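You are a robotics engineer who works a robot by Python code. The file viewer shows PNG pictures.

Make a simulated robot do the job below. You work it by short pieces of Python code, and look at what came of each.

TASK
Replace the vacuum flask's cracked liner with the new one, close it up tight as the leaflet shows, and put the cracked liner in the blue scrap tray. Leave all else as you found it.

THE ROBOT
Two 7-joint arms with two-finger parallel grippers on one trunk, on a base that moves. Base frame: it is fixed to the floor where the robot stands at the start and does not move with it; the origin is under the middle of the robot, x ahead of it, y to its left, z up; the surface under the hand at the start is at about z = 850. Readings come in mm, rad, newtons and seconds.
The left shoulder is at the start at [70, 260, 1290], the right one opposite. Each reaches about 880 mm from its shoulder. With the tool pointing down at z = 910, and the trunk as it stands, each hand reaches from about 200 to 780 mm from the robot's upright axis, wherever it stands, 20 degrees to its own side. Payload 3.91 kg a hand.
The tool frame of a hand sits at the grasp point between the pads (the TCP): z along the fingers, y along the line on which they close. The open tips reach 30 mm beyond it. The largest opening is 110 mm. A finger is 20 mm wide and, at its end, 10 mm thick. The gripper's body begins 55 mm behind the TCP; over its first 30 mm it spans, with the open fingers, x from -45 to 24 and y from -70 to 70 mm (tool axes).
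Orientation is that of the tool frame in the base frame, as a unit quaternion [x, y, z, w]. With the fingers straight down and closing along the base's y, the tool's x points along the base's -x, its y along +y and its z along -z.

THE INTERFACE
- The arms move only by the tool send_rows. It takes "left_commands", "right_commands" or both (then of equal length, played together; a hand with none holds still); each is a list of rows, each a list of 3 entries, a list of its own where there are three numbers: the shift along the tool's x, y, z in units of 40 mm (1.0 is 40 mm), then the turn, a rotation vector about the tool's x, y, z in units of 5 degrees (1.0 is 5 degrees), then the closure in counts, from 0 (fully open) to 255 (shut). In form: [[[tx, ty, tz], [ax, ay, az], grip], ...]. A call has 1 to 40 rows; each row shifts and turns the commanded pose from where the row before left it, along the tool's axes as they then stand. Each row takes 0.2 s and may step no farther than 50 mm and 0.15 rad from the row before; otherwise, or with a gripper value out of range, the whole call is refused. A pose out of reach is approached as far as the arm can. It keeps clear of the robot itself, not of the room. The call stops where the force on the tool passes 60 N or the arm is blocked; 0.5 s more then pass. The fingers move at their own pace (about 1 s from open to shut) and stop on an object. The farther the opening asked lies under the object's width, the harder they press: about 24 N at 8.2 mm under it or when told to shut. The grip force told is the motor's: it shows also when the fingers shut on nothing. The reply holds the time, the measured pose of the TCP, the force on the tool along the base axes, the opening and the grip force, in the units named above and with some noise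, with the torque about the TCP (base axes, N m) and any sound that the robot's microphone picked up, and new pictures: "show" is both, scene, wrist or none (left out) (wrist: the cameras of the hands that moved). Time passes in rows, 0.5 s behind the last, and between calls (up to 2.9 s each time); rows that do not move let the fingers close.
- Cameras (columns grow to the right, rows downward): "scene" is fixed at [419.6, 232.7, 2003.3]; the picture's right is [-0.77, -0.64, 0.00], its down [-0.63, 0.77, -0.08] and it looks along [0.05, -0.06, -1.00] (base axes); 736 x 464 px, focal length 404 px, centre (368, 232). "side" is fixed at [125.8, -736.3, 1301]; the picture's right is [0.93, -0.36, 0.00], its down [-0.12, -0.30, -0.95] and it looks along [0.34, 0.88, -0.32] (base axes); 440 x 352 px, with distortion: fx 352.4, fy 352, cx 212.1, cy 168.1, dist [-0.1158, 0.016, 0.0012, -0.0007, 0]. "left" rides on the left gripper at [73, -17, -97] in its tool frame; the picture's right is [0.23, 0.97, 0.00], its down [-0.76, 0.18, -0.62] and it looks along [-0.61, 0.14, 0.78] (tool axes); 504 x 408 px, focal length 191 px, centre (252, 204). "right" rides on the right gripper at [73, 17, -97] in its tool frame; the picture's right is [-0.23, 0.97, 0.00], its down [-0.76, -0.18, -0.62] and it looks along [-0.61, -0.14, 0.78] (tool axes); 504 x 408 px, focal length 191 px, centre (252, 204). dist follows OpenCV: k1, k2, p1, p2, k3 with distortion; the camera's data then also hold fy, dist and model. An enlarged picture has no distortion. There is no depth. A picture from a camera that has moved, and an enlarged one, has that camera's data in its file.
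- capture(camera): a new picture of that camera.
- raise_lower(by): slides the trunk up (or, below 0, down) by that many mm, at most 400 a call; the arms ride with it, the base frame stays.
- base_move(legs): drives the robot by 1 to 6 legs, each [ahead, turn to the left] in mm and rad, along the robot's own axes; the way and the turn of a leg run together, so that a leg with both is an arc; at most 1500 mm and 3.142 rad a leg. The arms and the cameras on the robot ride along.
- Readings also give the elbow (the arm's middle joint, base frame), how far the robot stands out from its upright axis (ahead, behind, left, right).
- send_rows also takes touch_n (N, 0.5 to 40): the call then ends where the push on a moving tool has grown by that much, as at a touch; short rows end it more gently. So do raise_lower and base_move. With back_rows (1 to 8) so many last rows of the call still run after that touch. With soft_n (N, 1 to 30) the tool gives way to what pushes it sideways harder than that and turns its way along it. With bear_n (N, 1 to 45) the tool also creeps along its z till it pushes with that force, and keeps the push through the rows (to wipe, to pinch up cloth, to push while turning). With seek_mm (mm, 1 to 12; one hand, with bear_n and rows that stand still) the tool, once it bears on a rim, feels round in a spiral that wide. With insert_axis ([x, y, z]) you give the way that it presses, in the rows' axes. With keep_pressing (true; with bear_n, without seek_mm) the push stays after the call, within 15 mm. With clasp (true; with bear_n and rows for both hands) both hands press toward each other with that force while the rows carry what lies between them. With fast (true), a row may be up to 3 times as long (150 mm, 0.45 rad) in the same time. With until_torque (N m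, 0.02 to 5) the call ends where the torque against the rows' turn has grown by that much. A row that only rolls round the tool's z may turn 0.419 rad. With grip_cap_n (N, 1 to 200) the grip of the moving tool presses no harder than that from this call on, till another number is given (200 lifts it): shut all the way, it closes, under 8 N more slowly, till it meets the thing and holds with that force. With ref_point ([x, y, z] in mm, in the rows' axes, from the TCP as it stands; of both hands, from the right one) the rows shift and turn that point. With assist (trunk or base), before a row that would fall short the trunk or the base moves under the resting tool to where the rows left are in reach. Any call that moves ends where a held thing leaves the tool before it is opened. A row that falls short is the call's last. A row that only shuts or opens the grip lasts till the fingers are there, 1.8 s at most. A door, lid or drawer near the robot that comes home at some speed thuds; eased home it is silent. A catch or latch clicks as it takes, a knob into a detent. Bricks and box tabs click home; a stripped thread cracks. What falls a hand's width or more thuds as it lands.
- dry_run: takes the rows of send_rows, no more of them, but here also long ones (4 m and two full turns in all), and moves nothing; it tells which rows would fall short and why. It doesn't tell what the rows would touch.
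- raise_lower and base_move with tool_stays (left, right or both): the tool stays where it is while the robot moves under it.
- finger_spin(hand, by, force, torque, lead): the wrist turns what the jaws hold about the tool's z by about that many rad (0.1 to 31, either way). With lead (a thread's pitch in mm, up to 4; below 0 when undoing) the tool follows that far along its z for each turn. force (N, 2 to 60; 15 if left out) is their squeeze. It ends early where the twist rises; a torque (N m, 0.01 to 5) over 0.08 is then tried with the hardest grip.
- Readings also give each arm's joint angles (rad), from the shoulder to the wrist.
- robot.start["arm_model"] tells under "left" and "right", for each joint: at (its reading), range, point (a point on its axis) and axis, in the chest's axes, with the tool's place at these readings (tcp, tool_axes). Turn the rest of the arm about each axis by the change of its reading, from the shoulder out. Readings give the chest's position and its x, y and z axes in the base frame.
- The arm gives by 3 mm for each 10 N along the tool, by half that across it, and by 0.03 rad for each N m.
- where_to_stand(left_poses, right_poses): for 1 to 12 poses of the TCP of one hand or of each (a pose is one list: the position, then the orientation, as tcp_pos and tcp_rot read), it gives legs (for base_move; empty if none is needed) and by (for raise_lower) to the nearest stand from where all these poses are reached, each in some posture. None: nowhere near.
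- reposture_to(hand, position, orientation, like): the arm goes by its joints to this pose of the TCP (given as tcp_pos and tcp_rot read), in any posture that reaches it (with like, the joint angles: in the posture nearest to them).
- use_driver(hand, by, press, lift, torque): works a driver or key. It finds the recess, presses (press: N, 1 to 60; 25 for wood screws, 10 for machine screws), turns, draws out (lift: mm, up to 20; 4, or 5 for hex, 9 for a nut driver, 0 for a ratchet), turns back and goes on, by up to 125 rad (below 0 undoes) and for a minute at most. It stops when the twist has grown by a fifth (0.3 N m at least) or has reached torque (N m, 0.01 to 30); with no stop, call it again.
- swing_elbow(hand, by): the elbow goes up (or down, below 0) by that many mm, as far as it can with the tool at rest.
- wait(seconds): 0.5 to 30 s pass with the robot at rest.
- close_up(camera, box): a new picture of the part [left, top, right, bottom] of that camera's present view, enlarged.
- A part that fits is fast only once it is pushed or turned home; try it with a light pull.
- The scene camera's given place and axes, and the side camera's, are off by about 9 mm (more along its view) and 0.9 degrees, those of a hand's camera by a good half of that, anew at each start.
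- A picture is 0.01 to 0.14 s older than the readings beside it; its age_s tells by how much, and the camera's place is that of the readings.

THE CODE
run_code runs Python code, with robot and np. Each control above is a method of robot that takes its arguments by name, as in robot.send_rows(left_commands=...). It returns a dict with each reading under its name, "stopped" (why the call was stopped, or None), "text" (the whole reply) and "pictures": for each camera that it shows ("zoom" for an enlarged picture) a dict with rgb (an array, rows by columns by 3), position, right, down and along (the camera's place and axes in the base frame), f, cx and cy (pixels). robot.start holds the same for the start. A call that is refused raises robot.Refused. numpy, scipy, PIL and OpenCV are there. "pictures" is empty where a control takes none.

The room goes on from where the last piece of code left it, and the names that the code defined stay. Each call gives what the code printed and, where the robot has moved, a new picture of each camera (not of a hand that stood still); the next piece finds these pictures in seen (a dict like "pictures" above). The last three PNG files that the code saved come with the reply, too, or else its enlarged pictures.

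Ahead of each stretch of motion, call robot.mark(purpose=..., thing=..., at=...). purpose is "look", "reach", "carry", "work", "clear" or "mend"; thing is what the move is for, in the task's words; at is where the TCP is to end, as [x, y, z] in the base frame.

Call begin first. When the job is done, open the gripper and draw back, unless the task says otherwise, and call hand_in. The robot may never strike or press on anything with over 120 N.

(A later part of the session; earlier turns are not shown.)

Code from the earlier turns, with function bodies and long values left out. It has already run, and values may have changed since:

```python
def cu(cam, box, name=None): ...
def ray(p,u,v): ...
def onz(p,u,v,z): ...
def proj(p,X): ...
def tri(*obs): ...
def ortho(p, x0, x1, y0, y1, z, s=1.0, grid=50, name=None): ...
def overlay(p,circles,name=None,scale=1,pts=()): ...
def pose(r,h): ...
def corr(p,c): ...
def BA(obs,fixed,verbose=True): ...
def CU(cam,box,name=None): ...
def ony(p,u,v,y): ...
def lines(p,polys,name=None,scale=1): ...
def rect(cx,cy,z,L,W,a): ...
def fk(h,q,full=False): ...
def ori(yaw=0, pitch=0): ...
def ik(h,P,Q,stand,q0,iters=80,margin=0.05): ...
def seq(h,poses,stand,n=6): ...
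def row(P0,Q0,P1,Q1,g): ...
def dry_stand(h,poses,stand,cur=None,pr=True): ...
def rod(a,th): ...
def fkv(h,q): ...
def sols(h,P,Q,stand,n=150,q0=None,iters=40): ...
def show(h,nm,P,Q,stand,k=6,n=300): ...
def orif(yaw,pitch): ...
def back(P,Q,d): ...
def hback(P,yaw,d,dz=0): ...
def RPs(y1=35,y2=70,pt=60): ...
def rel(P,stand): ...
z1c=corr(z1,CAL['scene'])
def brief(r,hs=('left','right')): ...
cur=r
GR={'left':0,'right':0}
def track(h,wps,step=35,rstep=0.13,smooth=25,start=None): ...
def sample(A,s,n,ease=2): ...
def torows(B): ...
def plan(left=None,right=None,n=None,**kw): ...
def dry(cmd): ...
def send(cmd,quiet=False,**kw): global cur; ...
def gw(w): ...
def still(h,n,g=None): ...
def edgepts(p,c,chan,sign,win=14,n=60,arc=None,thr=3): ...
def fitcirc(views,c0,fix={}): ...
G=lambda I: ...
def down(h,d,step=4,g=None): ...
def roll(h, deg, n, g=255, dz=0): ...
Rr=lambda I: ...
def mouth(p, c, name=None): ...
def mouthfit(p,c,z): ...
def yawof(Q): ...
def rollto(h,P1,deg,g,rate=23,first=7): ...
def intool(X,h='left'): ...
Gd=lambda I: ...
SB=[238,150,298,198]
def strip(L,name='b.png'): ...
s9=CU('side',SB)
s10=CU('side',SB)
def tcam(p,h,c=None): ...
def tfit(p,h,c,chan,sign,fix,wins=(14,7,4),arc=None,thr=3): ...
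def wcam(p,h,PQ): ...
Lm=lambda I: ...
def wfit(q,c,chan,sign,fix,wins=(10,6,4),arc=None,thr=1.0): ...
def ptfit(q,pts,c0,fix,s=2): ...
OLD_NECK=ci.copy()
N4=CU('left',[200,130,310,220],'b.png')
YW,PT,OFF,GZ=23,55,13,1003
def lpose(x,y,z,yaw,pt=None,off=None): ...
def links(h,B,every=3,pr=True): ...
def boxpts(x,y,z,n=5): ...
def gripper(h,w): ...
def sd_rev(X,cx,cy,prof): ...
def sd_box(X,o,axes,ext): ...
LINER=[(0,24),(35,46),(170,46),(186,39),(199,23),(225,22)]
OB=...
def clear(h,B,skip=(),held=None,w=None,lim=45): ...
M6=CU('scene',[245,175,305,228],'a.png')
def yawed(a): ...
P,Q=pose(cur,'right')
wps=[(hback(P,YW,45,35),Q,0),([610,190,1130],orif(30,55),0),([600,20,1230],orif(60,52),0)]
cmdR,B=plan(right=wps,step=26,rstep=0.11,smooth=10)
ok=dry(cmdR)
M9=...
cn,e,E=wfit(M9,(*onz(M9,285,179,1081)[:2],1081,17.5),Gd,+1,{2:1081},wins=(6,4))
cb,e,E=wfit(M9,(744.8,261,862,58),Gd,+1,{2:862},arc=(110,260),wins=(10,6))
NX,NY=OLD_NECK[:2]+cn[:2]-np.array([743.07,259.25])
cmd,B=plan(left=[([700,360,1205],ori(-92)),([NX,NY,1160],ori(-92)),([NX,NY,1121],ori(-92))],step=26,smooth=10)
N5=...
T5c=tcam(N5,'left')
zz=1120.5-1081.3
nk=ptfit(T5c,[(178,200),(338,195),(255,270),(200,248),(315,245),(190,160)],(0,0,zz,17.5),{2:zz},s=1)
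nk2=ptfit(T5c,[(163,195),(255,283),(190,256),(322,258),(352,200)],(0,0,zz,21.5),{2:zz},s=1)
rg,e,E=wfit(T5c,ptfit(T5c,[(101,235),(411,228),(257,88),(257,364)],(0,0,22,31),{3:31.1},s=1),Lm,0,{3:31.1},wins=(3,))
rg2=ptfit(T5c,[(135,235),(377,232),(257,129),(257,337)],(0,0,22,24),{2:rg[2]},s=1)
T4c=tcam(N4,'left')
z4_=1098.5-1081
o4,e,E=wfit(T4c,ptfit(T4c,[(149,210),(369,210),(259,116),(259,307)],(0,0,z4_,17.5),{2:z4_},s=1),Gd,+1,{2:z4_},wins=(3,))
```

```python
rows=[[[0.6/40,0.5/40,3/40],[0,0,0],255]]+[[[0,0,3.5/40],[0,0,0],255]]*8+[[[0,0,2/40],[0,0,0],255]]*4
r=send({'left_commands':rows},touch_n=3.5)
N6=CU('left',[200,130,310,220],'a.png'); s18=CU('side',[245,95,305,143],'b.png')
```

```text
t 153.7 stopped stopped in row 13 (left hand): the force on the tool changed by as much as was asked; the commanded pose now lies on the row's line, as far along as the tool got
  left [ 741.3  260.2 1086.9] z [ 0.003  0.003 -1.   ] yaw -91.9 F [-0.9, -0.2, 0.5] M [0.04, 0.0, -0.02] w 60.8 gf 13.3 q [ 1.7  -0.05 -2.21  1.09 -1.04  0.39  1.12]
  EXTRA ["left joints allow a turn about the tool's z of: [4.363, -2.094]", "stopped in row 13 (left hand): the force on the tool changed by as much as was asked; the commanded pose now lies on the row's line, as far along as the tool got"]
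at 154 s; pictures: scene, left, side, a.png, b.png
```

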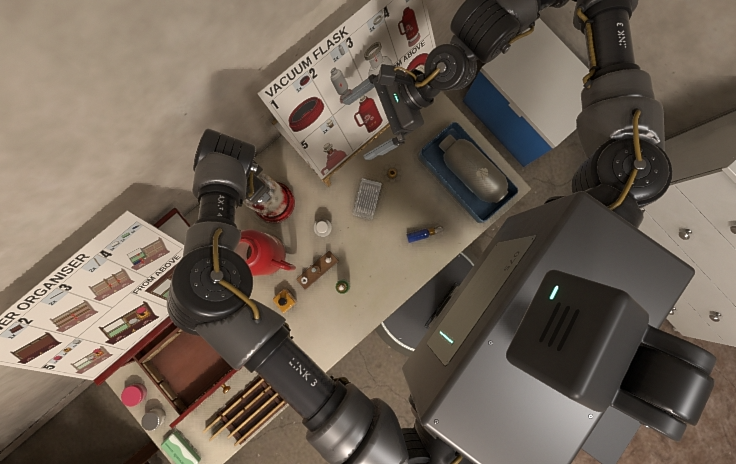

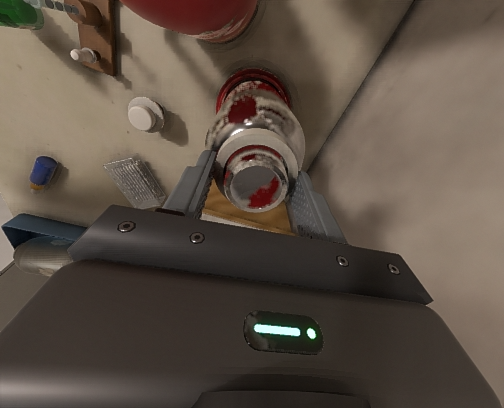

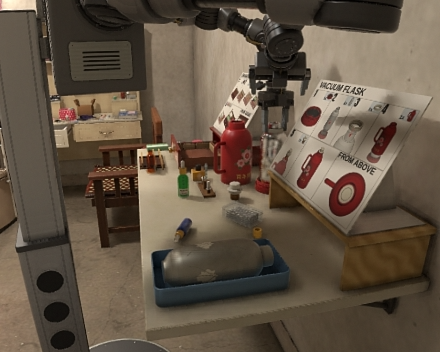

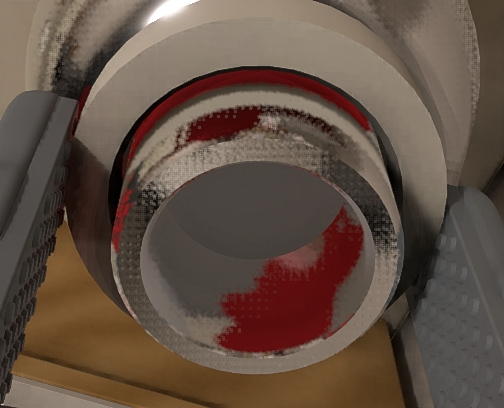

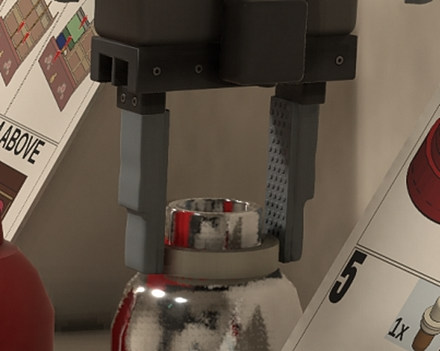

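```python
robot.mark(purpose='clear',thing='seal ring',at=[741.5,260,1140])
r=send(still('left',2,gw(80)),quiet=True,grip_cap_n=200)
robot.mark(purpose='reach',thing="the flask's shell",at=[666,391,1082])
P,Q=pose(cur,'left')
cmd,B=plan(left=[([P[0],P[1],1148],ori(-92),gw(80)),([666,391,1140],ori(-92),gw(80)),([666,391,1105],ori(-92),gw(80))],step=26,smooth=9)
r=send(cmd)
N7=CU('left',[170,90,340,230]); P,Q=pose(cur,'left')
m1=tfit(N7,'left',(0,0,P[2]-1068.5,23),Rr,1,{3:23}); m2=tfit(N7,'left',(0,0,P[2]-1068.5,23),Rr,1,{2:P[2]-1068.5}); print(m1,m2)
overlay(tcam(N7,'left'),[tuple(m1[0])],'c.png',1.3)
M10=CU('scene',[228,160,300,228],'a.png'); s19=CU('side',[225,110,320,200],'b.png')
```

```text
t 157.3 stopped None
  left [ 666.6  392.  1105.7] z [ 0.001 -0.004 -1.   ] yaw -92.1 F [0.3, 0.2, -0.1] M [0.0, 0.03, -0.03] w 79.9 gf 0.0 q [ 1.8   0.38 -2.15  1.65 -1.06  0.17  1.16]
  EXTRA ["left joints allow a turn about the tool's z of: [4.189, -1.92]"]
(array([-1.67, -2.78, 37.1 , 23.  ]), np.float64(0.07)) (array([-1.71, -2.76, 37.2 , 23.01]), np.float64(0.08))
at 157 s; pictures: scene, left, side, c.png, a.png, b.png
```

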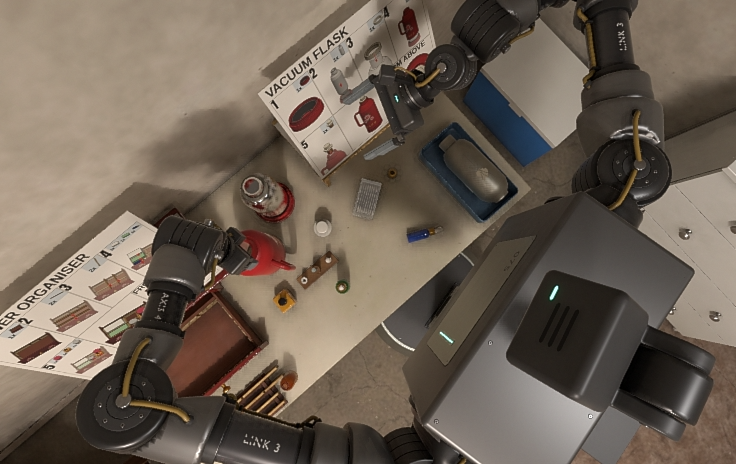

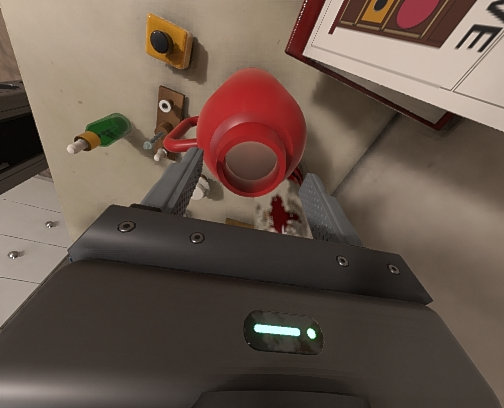

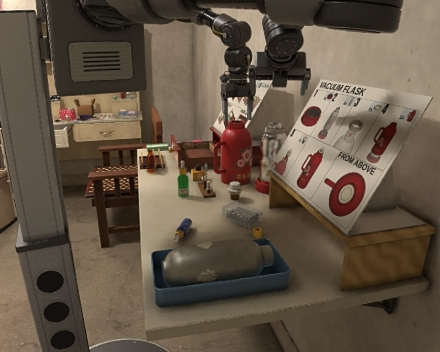

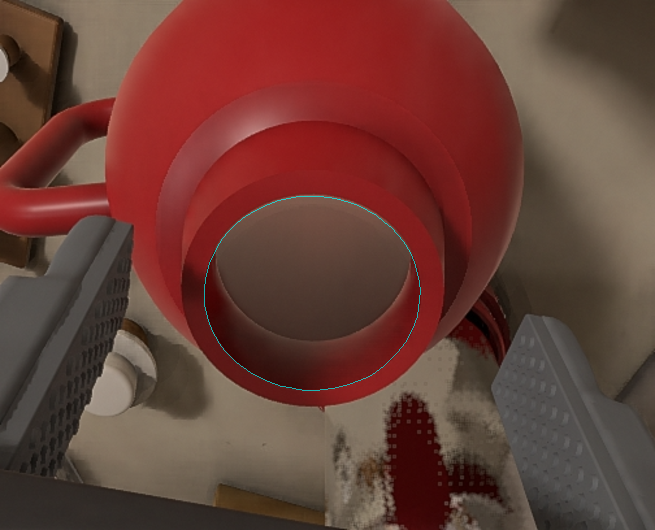

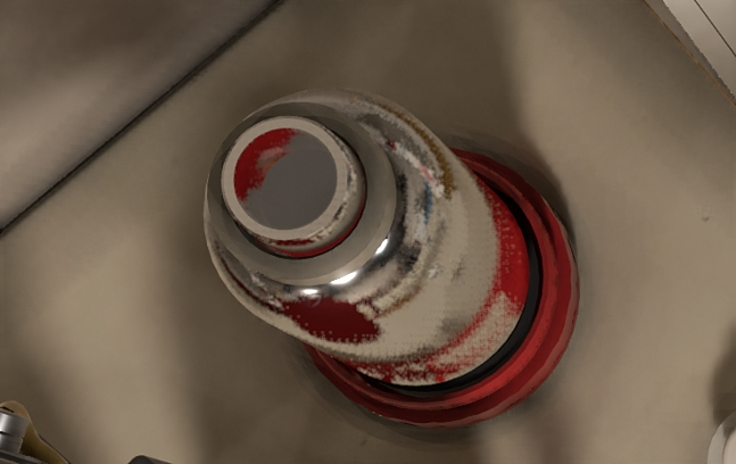

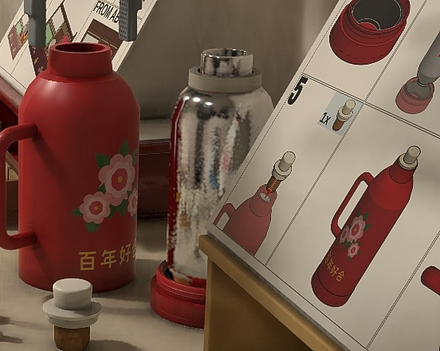

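```python
rows=[[[-1.7/40,-2.8/40,8/40],[0,0,0],gw(76)],[[0,0,10/40],[0,0,0],gw(72)],[[0,0,6.2/40],[0,0,0],gw(72)]]+[[[0,0,0],[0,0,0],255]]*2
r=send({'left_commands':rows})
N8=CU('left',[170,90,340,230]); m1=tfit(N8,'left',(0,0,13,23),Rr,1,{3:23}); print(m1)
P,Q=pose(cur,'left')
TX,TY=742.2,260.3
cmd,B=plan(left=[([P[0],P[1],1200],ori(-92)),([P[0],P[1],1335],ori(-62)),([TX,TY,1345],ori(10)),([TX,TY,1322],ori(10))],step=28,rstep=0.13,smooth=9)
t=np.linspace(0,2*np.pi,24,endpoint=False)
heldS=np.concatenate([np.c_[57*np.cos(t),57*np.sin(t),np.full(24,z)] for z in (232,180,120,70)]+[np.array([[-22*k,-103*k,z] for z in (70,120,185) for k in (.7,1)])])
OB['old']=lambda X:sd_rev(X,TX,TY,[(856+z,r) for z,r in LINER])
ok=dry(cmd); clear('left',B['left'],skip=('shell','handle','new'),held=heldS,w=60)
if ok:
    robot.mark(purpose='carry',thing="the flask's shell",at=[TX,TY,1112])
    r=send(cmd); print(cur['chest position'])
    s20=CU('side',[235,80,325,152],'b.png'); M11=CU('scene',[200,110,320,230],'a.png'); RR=CU('right',[200,0,310,110],'c.png')
```

```text
t 159.2 stopped None
  left [ 664.1  389.  1081.2] z [-0.001 -0.004 -1.   ] yaw -91.9 F [0.5, 0.1, 1.3] M [0.01, 0.07, 0.01] w 60.6 gf 23.2 q [ 1.76  0.36 -2.18  1.64 -1.01  0.14  1.17]
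  EXTRA ["left joints allow a turn about the tool's z of: [4.189, -1.92]"]
(array([ 1.33, -0.09, 11.53, 23.  ]), np.float64(0.06))
dry 22 rows: every row is in reach
clearances: held-table -1@0, held-old 27@15, held-base 35@0, held-organiser 41@4, held-pipette 44@0, held-orgleaf 45@4
t 164.2 stopped None
  left [ 740.9  259.  1322.5] z [ 0.002  0.002 -1.   ] yaw 9.6 F [0.4, -0.3, -1.9] M [0.02, 0.01, 0.0] w 60.6 gf 24.3 q [ 2.08 -0.08 -2.12  1.02 -1.35  0.74  2.72]
  EXTRA ["left joints allow a turn about the tool's z of: [6.109, -0.349]"]
[132.2, 159.4, 1416.0]
at 164 s; pictures: scene, left, side, b.png, a.png, c.png
```

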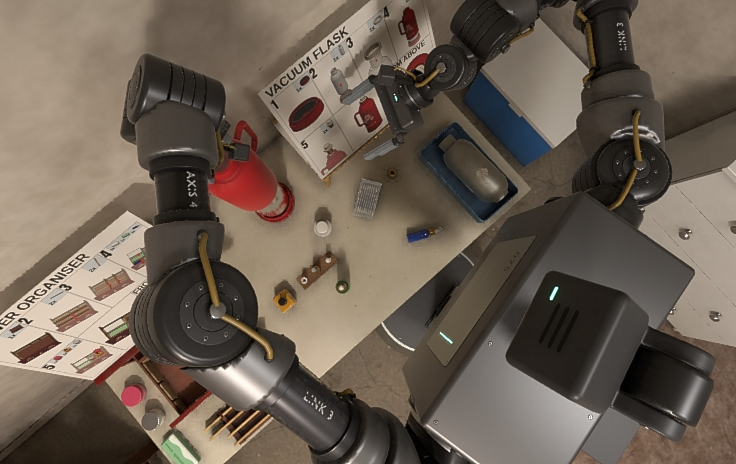

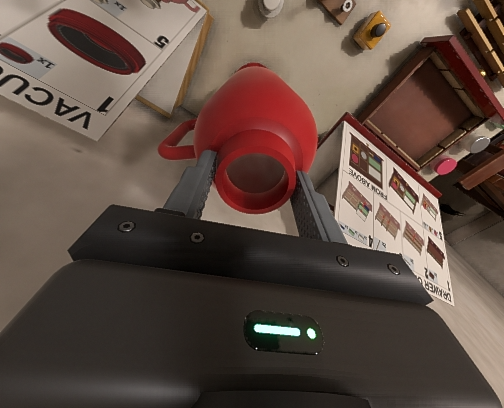

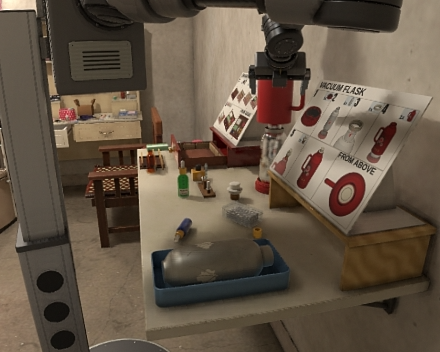

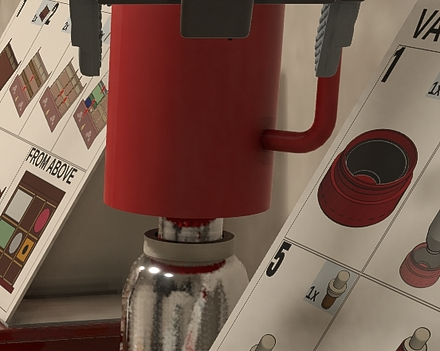

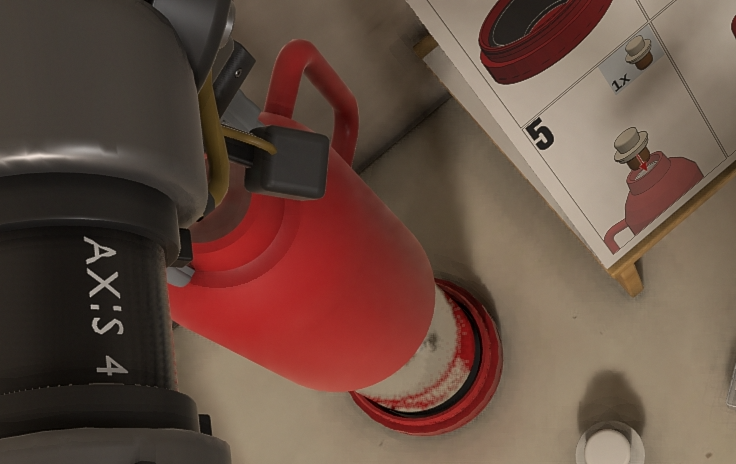

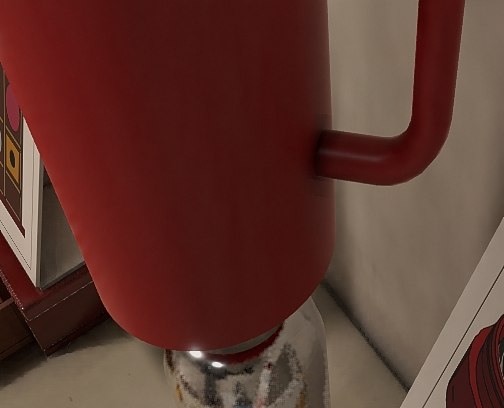

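```python
P,Q=pose(cur,'left'); zb=P[2]-231
cs,e,E=wfit(M11,(743,260,zb,56.7),Gd,+1,{2:zb,3:56.7},arc=(135,235),wins=(10,5),thr=3); print('rim by scene',cs,e,len(E))
print('side: rim',ony(s20,104,203,275).round(1),ony(s20,271,210,245).round(1))
a=ony(s20,187.5,206,260); b=ony(s20,190,228,260); print(a,b)
overlay(M11,[tuple(cs),(743.95,259.85,zb,56.7)],'a.png',1.5);
```

```text
rim by scene [ 738.49  259.51 1091.5    56.7 ] 0.08 55
side: rim [ 682.2  275.  1090.8] [ 798.8  245.  1082.1]
[ 739.96360948  260.         1086.8701616 ] [ 742.84572378  260.         1071.11054306]
at 164 s; pictures: a.png
```

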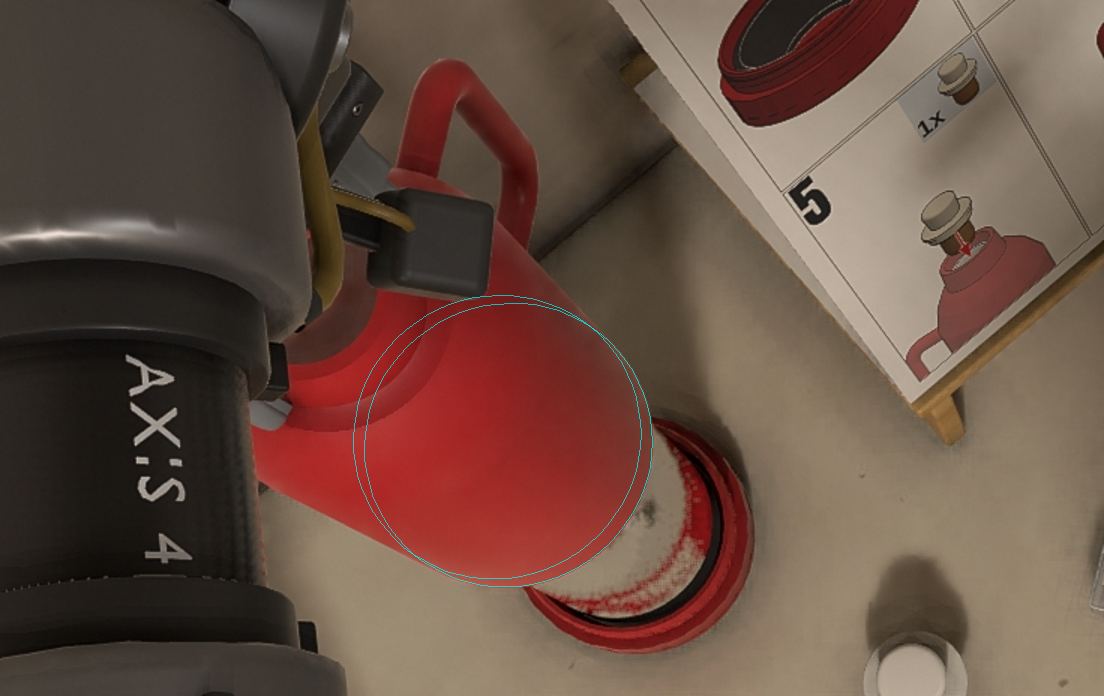

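```python
P,Q=pose(cur,'left')
cmd,B=plan(left=[(P+[3,0.5,-12],ori(10)),([P[0]+3,P[1]+0.5,1124],ori(10))],step=10,smooth=3)
r=send(cmd,touch_n=6); print(cur['chest position'])
s21=CU('side',SB); strip([s10,s21]); M12=CU('scene',[245,175,305,228],'a.png'); RR=CU('right',[220,90,300,170],'c.png')
```

```text
t 172.9 stopped None
  left [ 743.   259.1 1123.2] z [-0.     0.004 -1.   ] yaw 10.2 F [0.1, 0.5, -1.6] M [0.04, 0.0, -0.01] w 60.6 gf 23.5 q [ 1.72 -0.03 -2.08  1.07 -1.19  0.37  2.82]
  EXTRA ["left joints allow a turn about the tool's z of: [6.109, -0.349]"]
[130.5, 160.6, 1414.1]
at 173 s; pictures: scene, left, side, b.png, a.png, c.png
```

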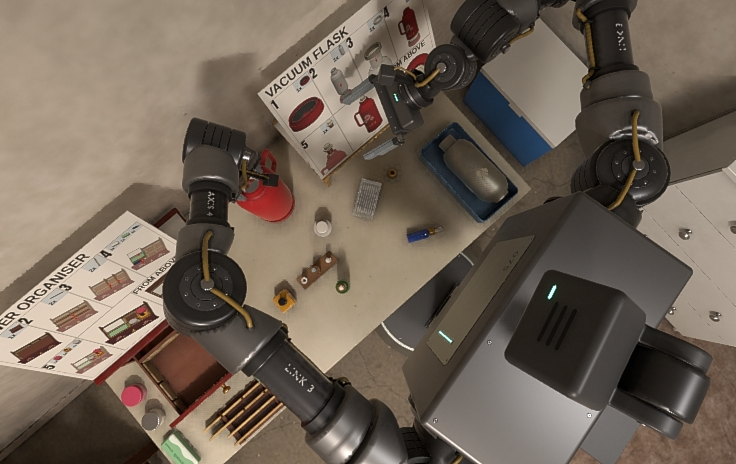

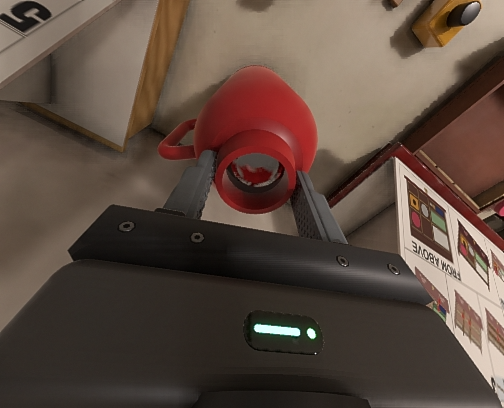

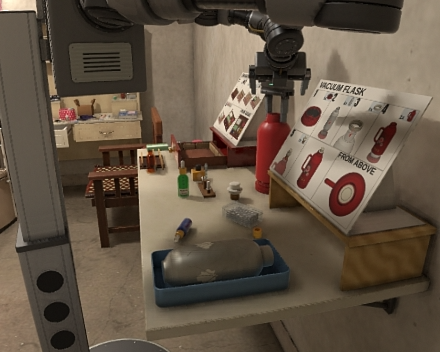

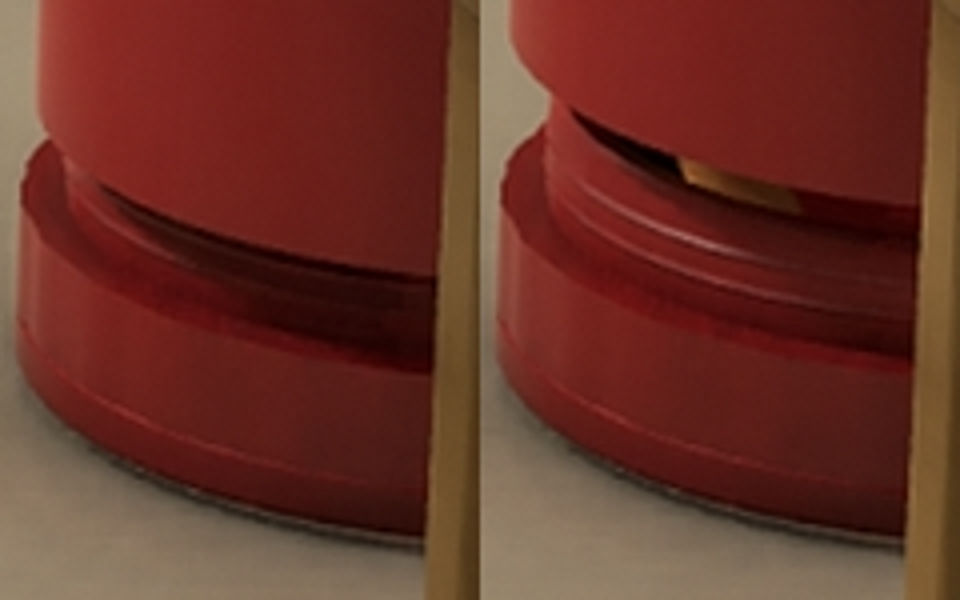

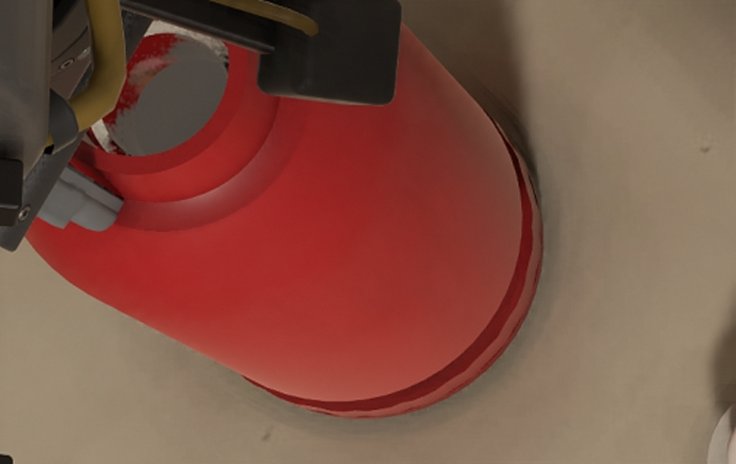

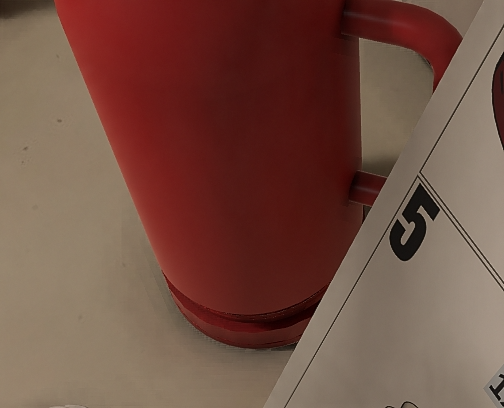

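```python
P,Q=pose(cur,'left'); zb=P[2]-231
cs,e,E=wfit(M12,(744,260,zb,56.7),Rr,-1,{2:zb,3:56.7},arc=(140,235),wins=(9,5),thr=2); print('rim by scene',cs,e,len(E))
cb,e,E=wfit(M12,(744.8,261,862,58.26),Gd,+1,{2:862,3:58.26},arc=(125,255),wins=(8,5)); print('base by scene',cb,e)
# same two fits when the shell was still screwed on, as a reference
c0,e,E=wfit(z1c,(755.3,256.7,862,58.26),Gd,+1,{2:862,3:58.26},arc=(125,255),wins=(6,4)); print('ref base',c0,e)
overlay(M12,[tuple(cs),(cb[0],cb[1],873,57.7)],'a.png',1.5);
```

```text
rim by scene [740.8  259.93 892.2   56.7 ] 0.07 60
base by scene [744.74 261.16 862.    58.26] 0.2
ref base [754.26 256.6  862.    58.26] 0.08
at 173 s; pictures: a.png
```

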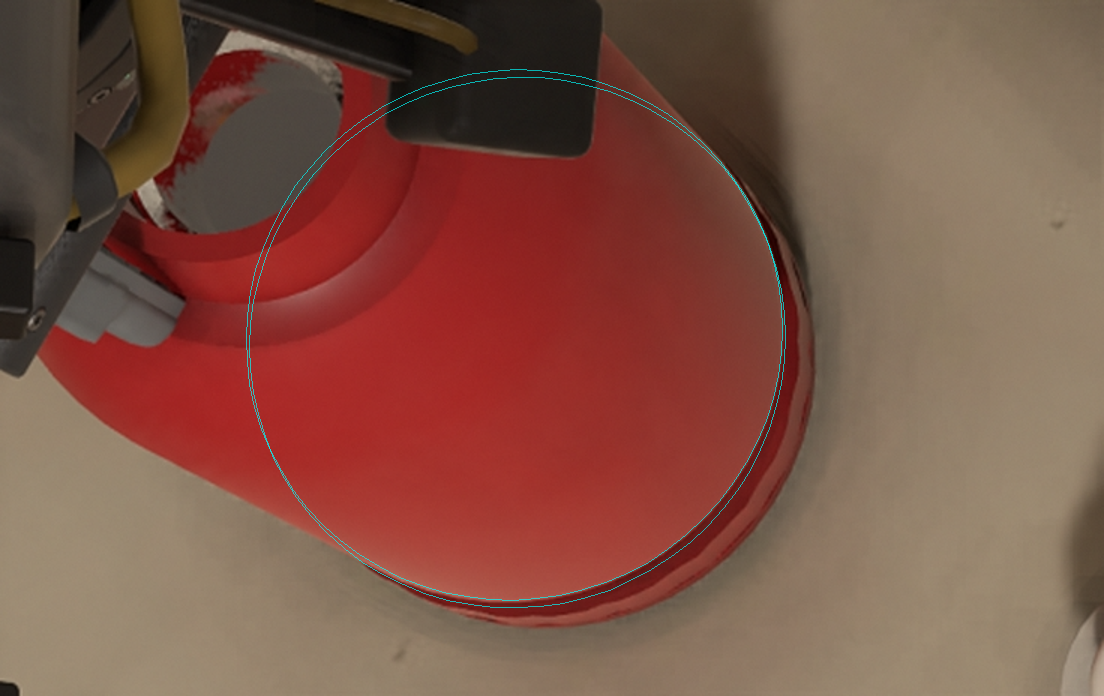

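```python
c0=ptfit(M6,[(181,240),(504,220),(345,66),(340,392)],(744,261,886,51),{2:886},s=1); print('collar top (pts)',c0)
c1,e,E=wfit(M6,c0,lambda I:I[...,0]+I[...,1],-1,{2:886},wins=(4,3),thr=1); print('collar outer',c1,e)
c3,e,E=wfit(M6,(c0[0],c0[1],873,57.7),lambda I:I[...,0],+1,{2:873},arc=(120,250),wins=(8,4),thr=1); print('shoulder edge',c3,e)
for nm,p_ in(('M12',M12),):
    c4,e,E=wfit(p_,c3,lambda I:I[...,0],+1,{2:873},arc=(150,230),wins=(3,),thr=1); print('shoulder edge now',c4,e)
print('rim free r',wfit(M12,cs,Rr,-1,{2:zb},arc=(118,250),wins=(4,3),thr=2)[:2])
print('rim z from side',ony(s21,238,241.5,205).round(1),'shoulder',ony(s21,229,282.5,205).round(1),ony(s21,229,241.5,206).round(1))
overlay(M6,[tuple(c1),tuple(c3)],'a.png',1.5);
```

```text
collar top (pts) [741.48 261.57 886.    52.07]
collar outer [742.07 261.29 886.    52.17] 0.24
shoulder edge [741.74 260.92 873.    57.79] 0.19
shoulder edge now [743.02 260.95 873.    58.99] 0.16
rim free r (array([741.35, 260.04, 892.2 ,  57.19]), np.float64(0.04))
rim z from side [703.5 205.  893.6] shoulder [699.7 205.  874.1] [699.3 206.  893.8]
at 173 s; pictures: a.png
```

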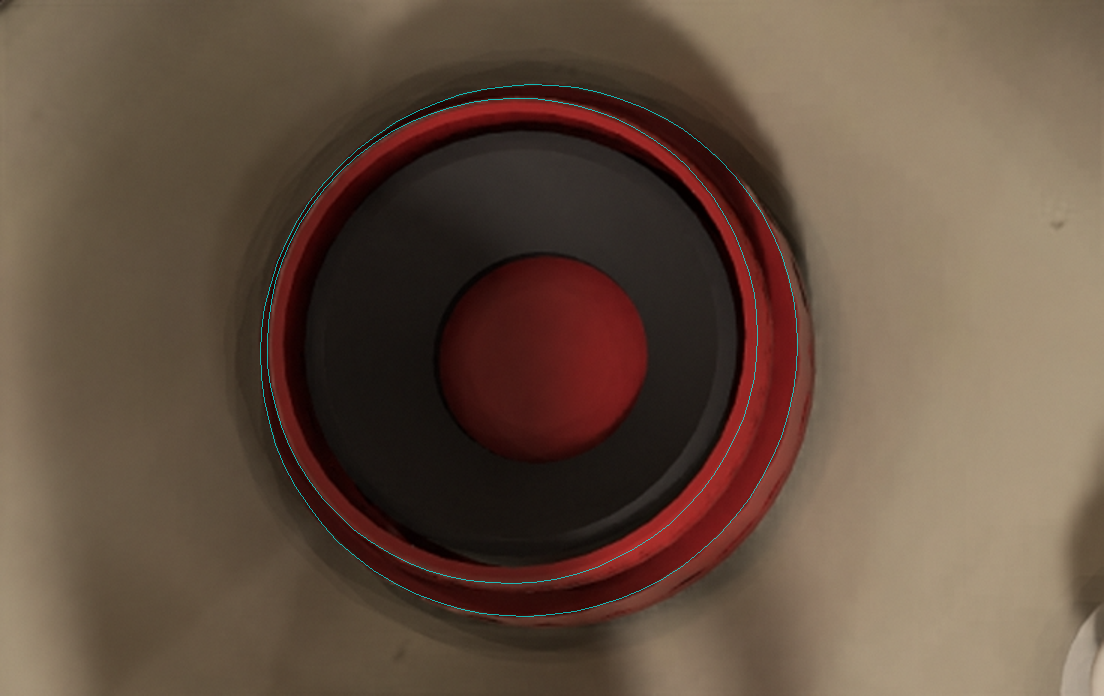

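```python
P,Q=pose(cur,'left')
v=Q.inv().apply([0.8,1.1,-2])/40
cmd={'left_commands':[[list(map(float,v)),[0,0,0],255]]+down('left',18,2)['left_commands']}
r=send(cmd,touch_n=6)
s22=CU('side',SB); strip([s9,s22]); M12=CU('scene',[245,175,305,228],'a.png')
```

```text
t 175.3 stopped stopped in row 10 (left hand): the force on the tool changed by as much as was asked; the commanded pose now lies on the row's line, as far along as the tool got
  left [ 745.2  262.2 1111.7] z [-0.002  0.002 -1.   ] yaw 10.2 F [-0.4, 1.0, 0.3] M [-0.04, 0.02, -0.01] w 60.6 gf 24.2 q [ 1.7  -0.03 -2.08  1.05 -1.18  0.36  2.81]
  EXTRA ["left joints allow a turn about the tool's z of: [6.109, -0.349]", "stopped in row 10 (left hand): the force on the tool changed by as much as was asked; the commanded pose now lies on the row's line, as far along as the tool got"]
at 175 s; pictures: scene, left, side, b.png, a.png
```

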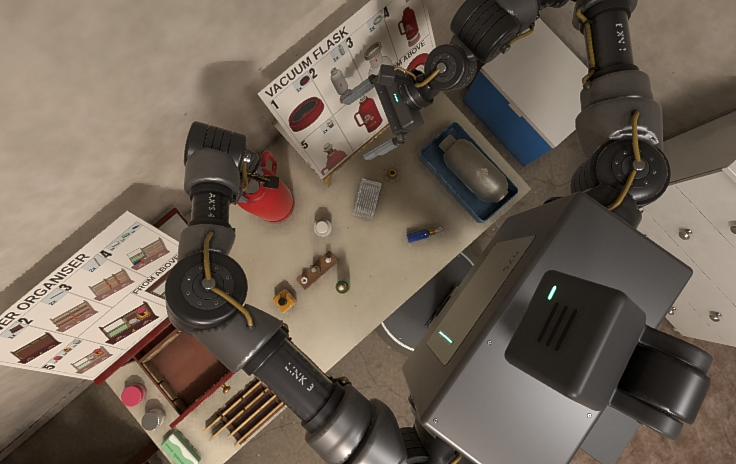

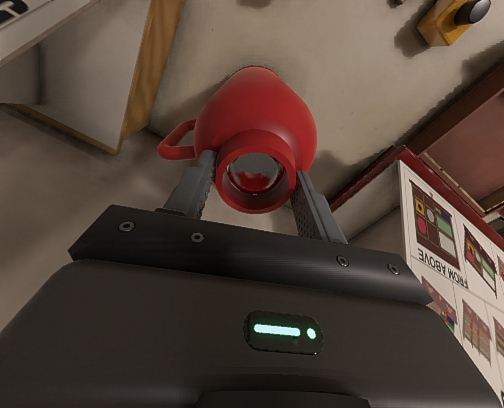

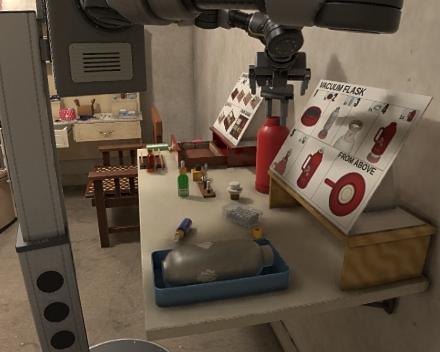

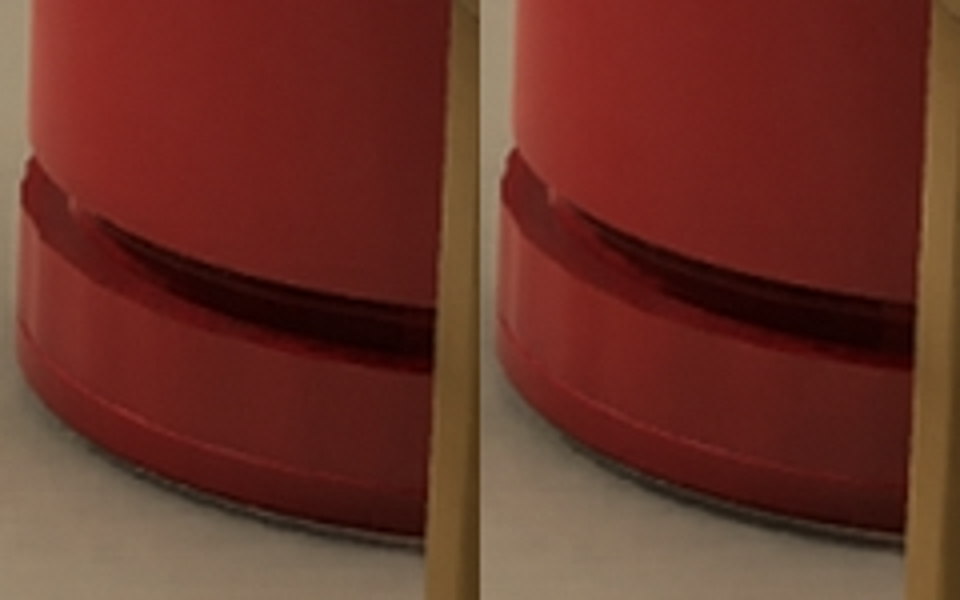

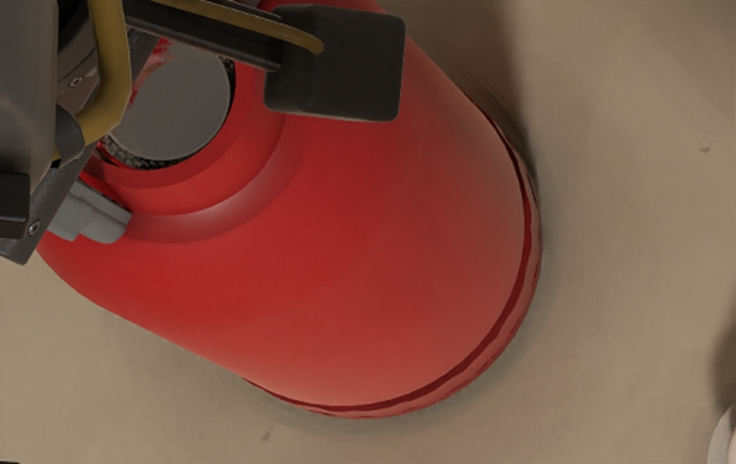

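```python
robot.mark(purpose='work',thing="the flask's shell (screw on)",at=[743,261,1108])
cmd=still('left',2); cmd['left_commands']+=roll('left',-10,2)['left_commands']+roll('left',-305,18)['left_commands']+roll('left',-10,1)['left_commands']
r=send(cmd,bear_n=14,until_torque=0.45); print(cur['chest position'])
s23=CU('side',SB); strip([s22,s23]); N8=CU('left',[170,90,340,230],'a.png'); print(tfit(N8,'left',(0,0,12,23),Rr,1,{3:23}))
```

```text
t 180.4 stopped None
  left [ 745.2  259.5 1107. ] z [ 0.006 -0.004 -1.   ] yaw 45.7 F [1.2, -2.1, 10.3] M [0.11, 0.04, 0.1] w 60.6 gf 23.7 q [ 1.87 -0.14 -2.58  1.21 -0.61  0.6  -2.46]
  EXTRA ["left joints allow a turn about the tool's z of: [0.524, -5.934]"]
[130.5, 157.9, 1413.5]
(array([ 1.43, -0.07, 11.5 , 23.  ]), np.float64(0.05))
at 180 s; pictures: scene, left, side, b.png, a.png
```

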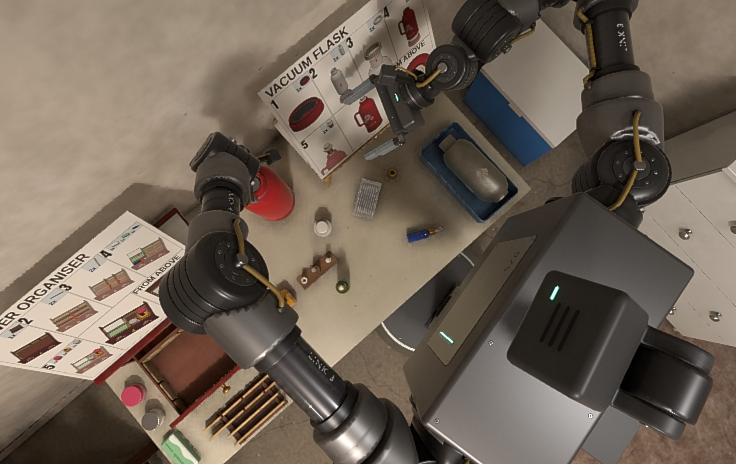

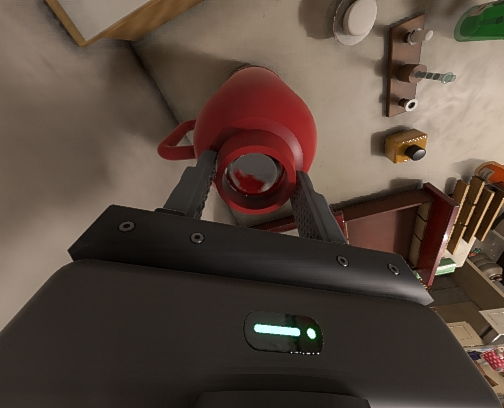

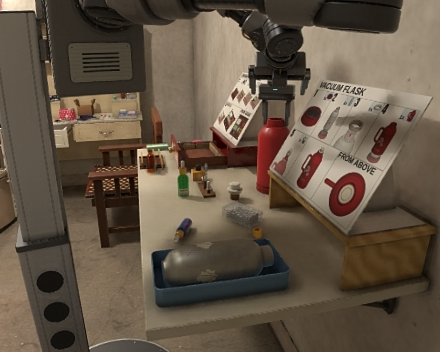

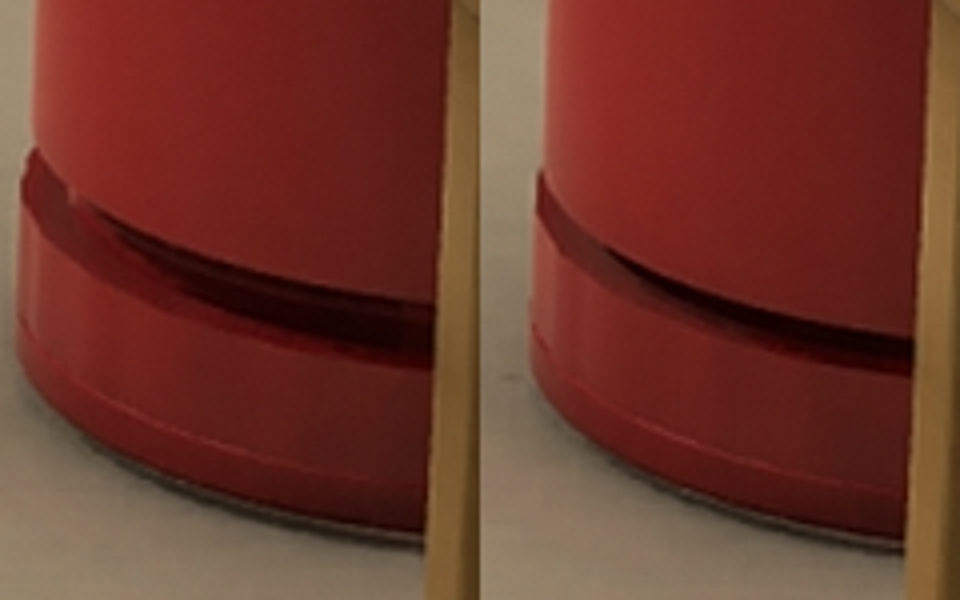

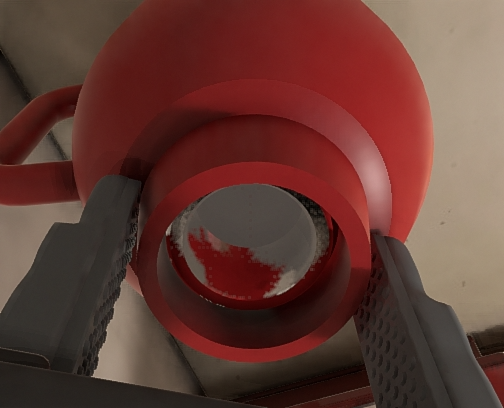

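```python
def unwind(deg,ztop=1121):
    r=send({'left_commands':[[[0,0,-3.5/40],[0,0,0],255],[[0,0,0],[0,0,0],gw(88)]]},quiet=True)
    P,Q=pose(cur,'left')
    r=send(rollto('left',[P[0],P[1],ztop],deg,gw(88),first=4)); print(cur['chest position'])
    N=CU('left',[170,90,340,230]); P,Q=pose(cur,'left')
    m=tfit(N,'left',(0,0,P[2]-1095,23),Rr,1,{3:23},wins=(16,8,4)); print(m); overlay(tcam(N,'left'),[tuple(m[0])],'a.png',1.3)
    return m[0]
m=unwind(325)
```

```text
t 184.8 stopped None
  left [ 744.7  261.4 1120.2] z [-0.006  0.001 -1.   ] yaw 10.3 F [0.3, -0.1, 0.1] M [0.03, 0.04, -0.02] w 87.8 gf 0.1 q [ 1.62 -0.01 -1.88  0.97 -1.35  0.22  2.7 ]
  EXTRA ["left joints allow a turn about the tool's z of: [6.109, -0.349]"]
[129.8, 160.4, 1418.8]
(array([ 1.24, -3.9 , 23.82, 23.  ]), np.float64(0.06))
at 185 s; pictures: scene, left, side, a.png
```

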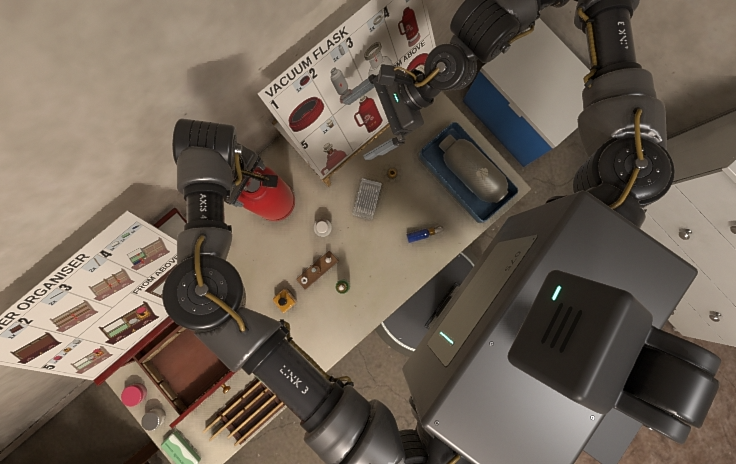

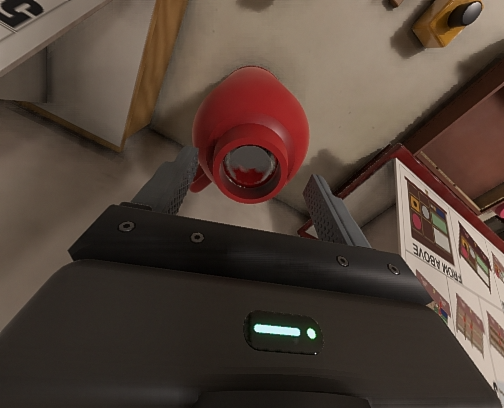

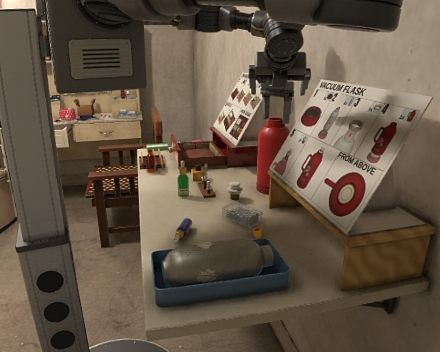

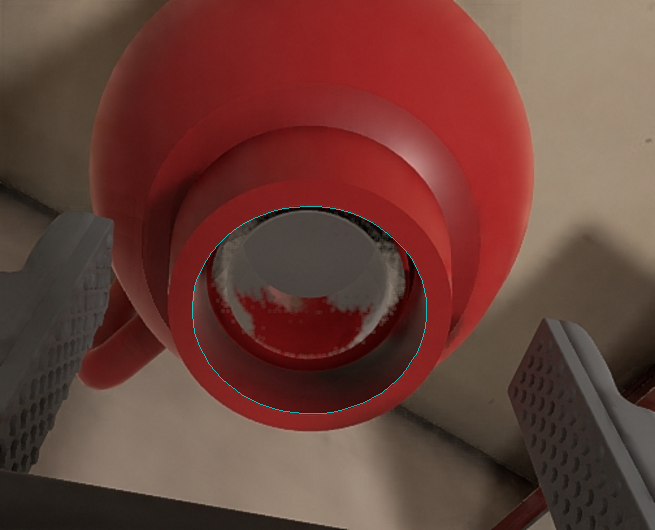

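```python
def regrip(m):
    dz=m[2]-11.5
    rows=[[[(m[0]-0.3)/40,m[1]/40,dz/2/40],[0,0,0],gw(76)],[[0,0,dz/2/40],[0,0,0],gw(72)]]+[[[0,0,0],[0,0,0],255]]*2
    return send({'left_commands':rows})
r=regrip(m)
cmd=still('left',2); cmd['left_commands']+=roll('left',-10,2)['left_commands']+roll('left',-305,19)['left_commands']+roll('left',-10,1)['left_commands']
r=send(cmd,bear_n=22,until_torque=0.3); print(cur['chest position'])
s24=CU('side',SB); strip([s23,s24]); N8=CU('left',[170,90,340,230],'a.png'); print(tfit(N8,'left',(0,0,12,23),Rr,1,{3:23}))
```

```text
t 187.2 stopped None
  left [ 743.   258.3 1108.1] z [-0.008  0.003 -1.   ] yaw 10.4 F [-0.9, 0.8, -0.5] M [0.04, -0.01, -0.01] w 60.8 gf 24.0 q [ 1.6  -0.03 -1.88  0.95 -1.33  0.21  2.69]
  EXTRA ["left joints allow a turn about the tool's z of: [6.109, -0.349]"]
t 192.6 stopped None
  left [ 745.2  257.  1103.9] z [ 0.002  0.001 -1.   ] yaw 45.8 F [-1.8, 2.0, 20.8] M [-0.06, -0.06, 0.06] w 61.0 gf 24.7 q [ 1.84 -0.15 -2.57  1.18 -0.63  0.6  -2.48]
  EXTRA ["left joints allow a turn about the tool's z of: [0.524, -6.109]"]
[125.8, 159.5, 1419.8]
(array([-0.32, -0.09, 11.23, 23.  ]), np.float64(0.08))
at 193 s; pictures: scene, right, left, side, b.png, a.png
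```

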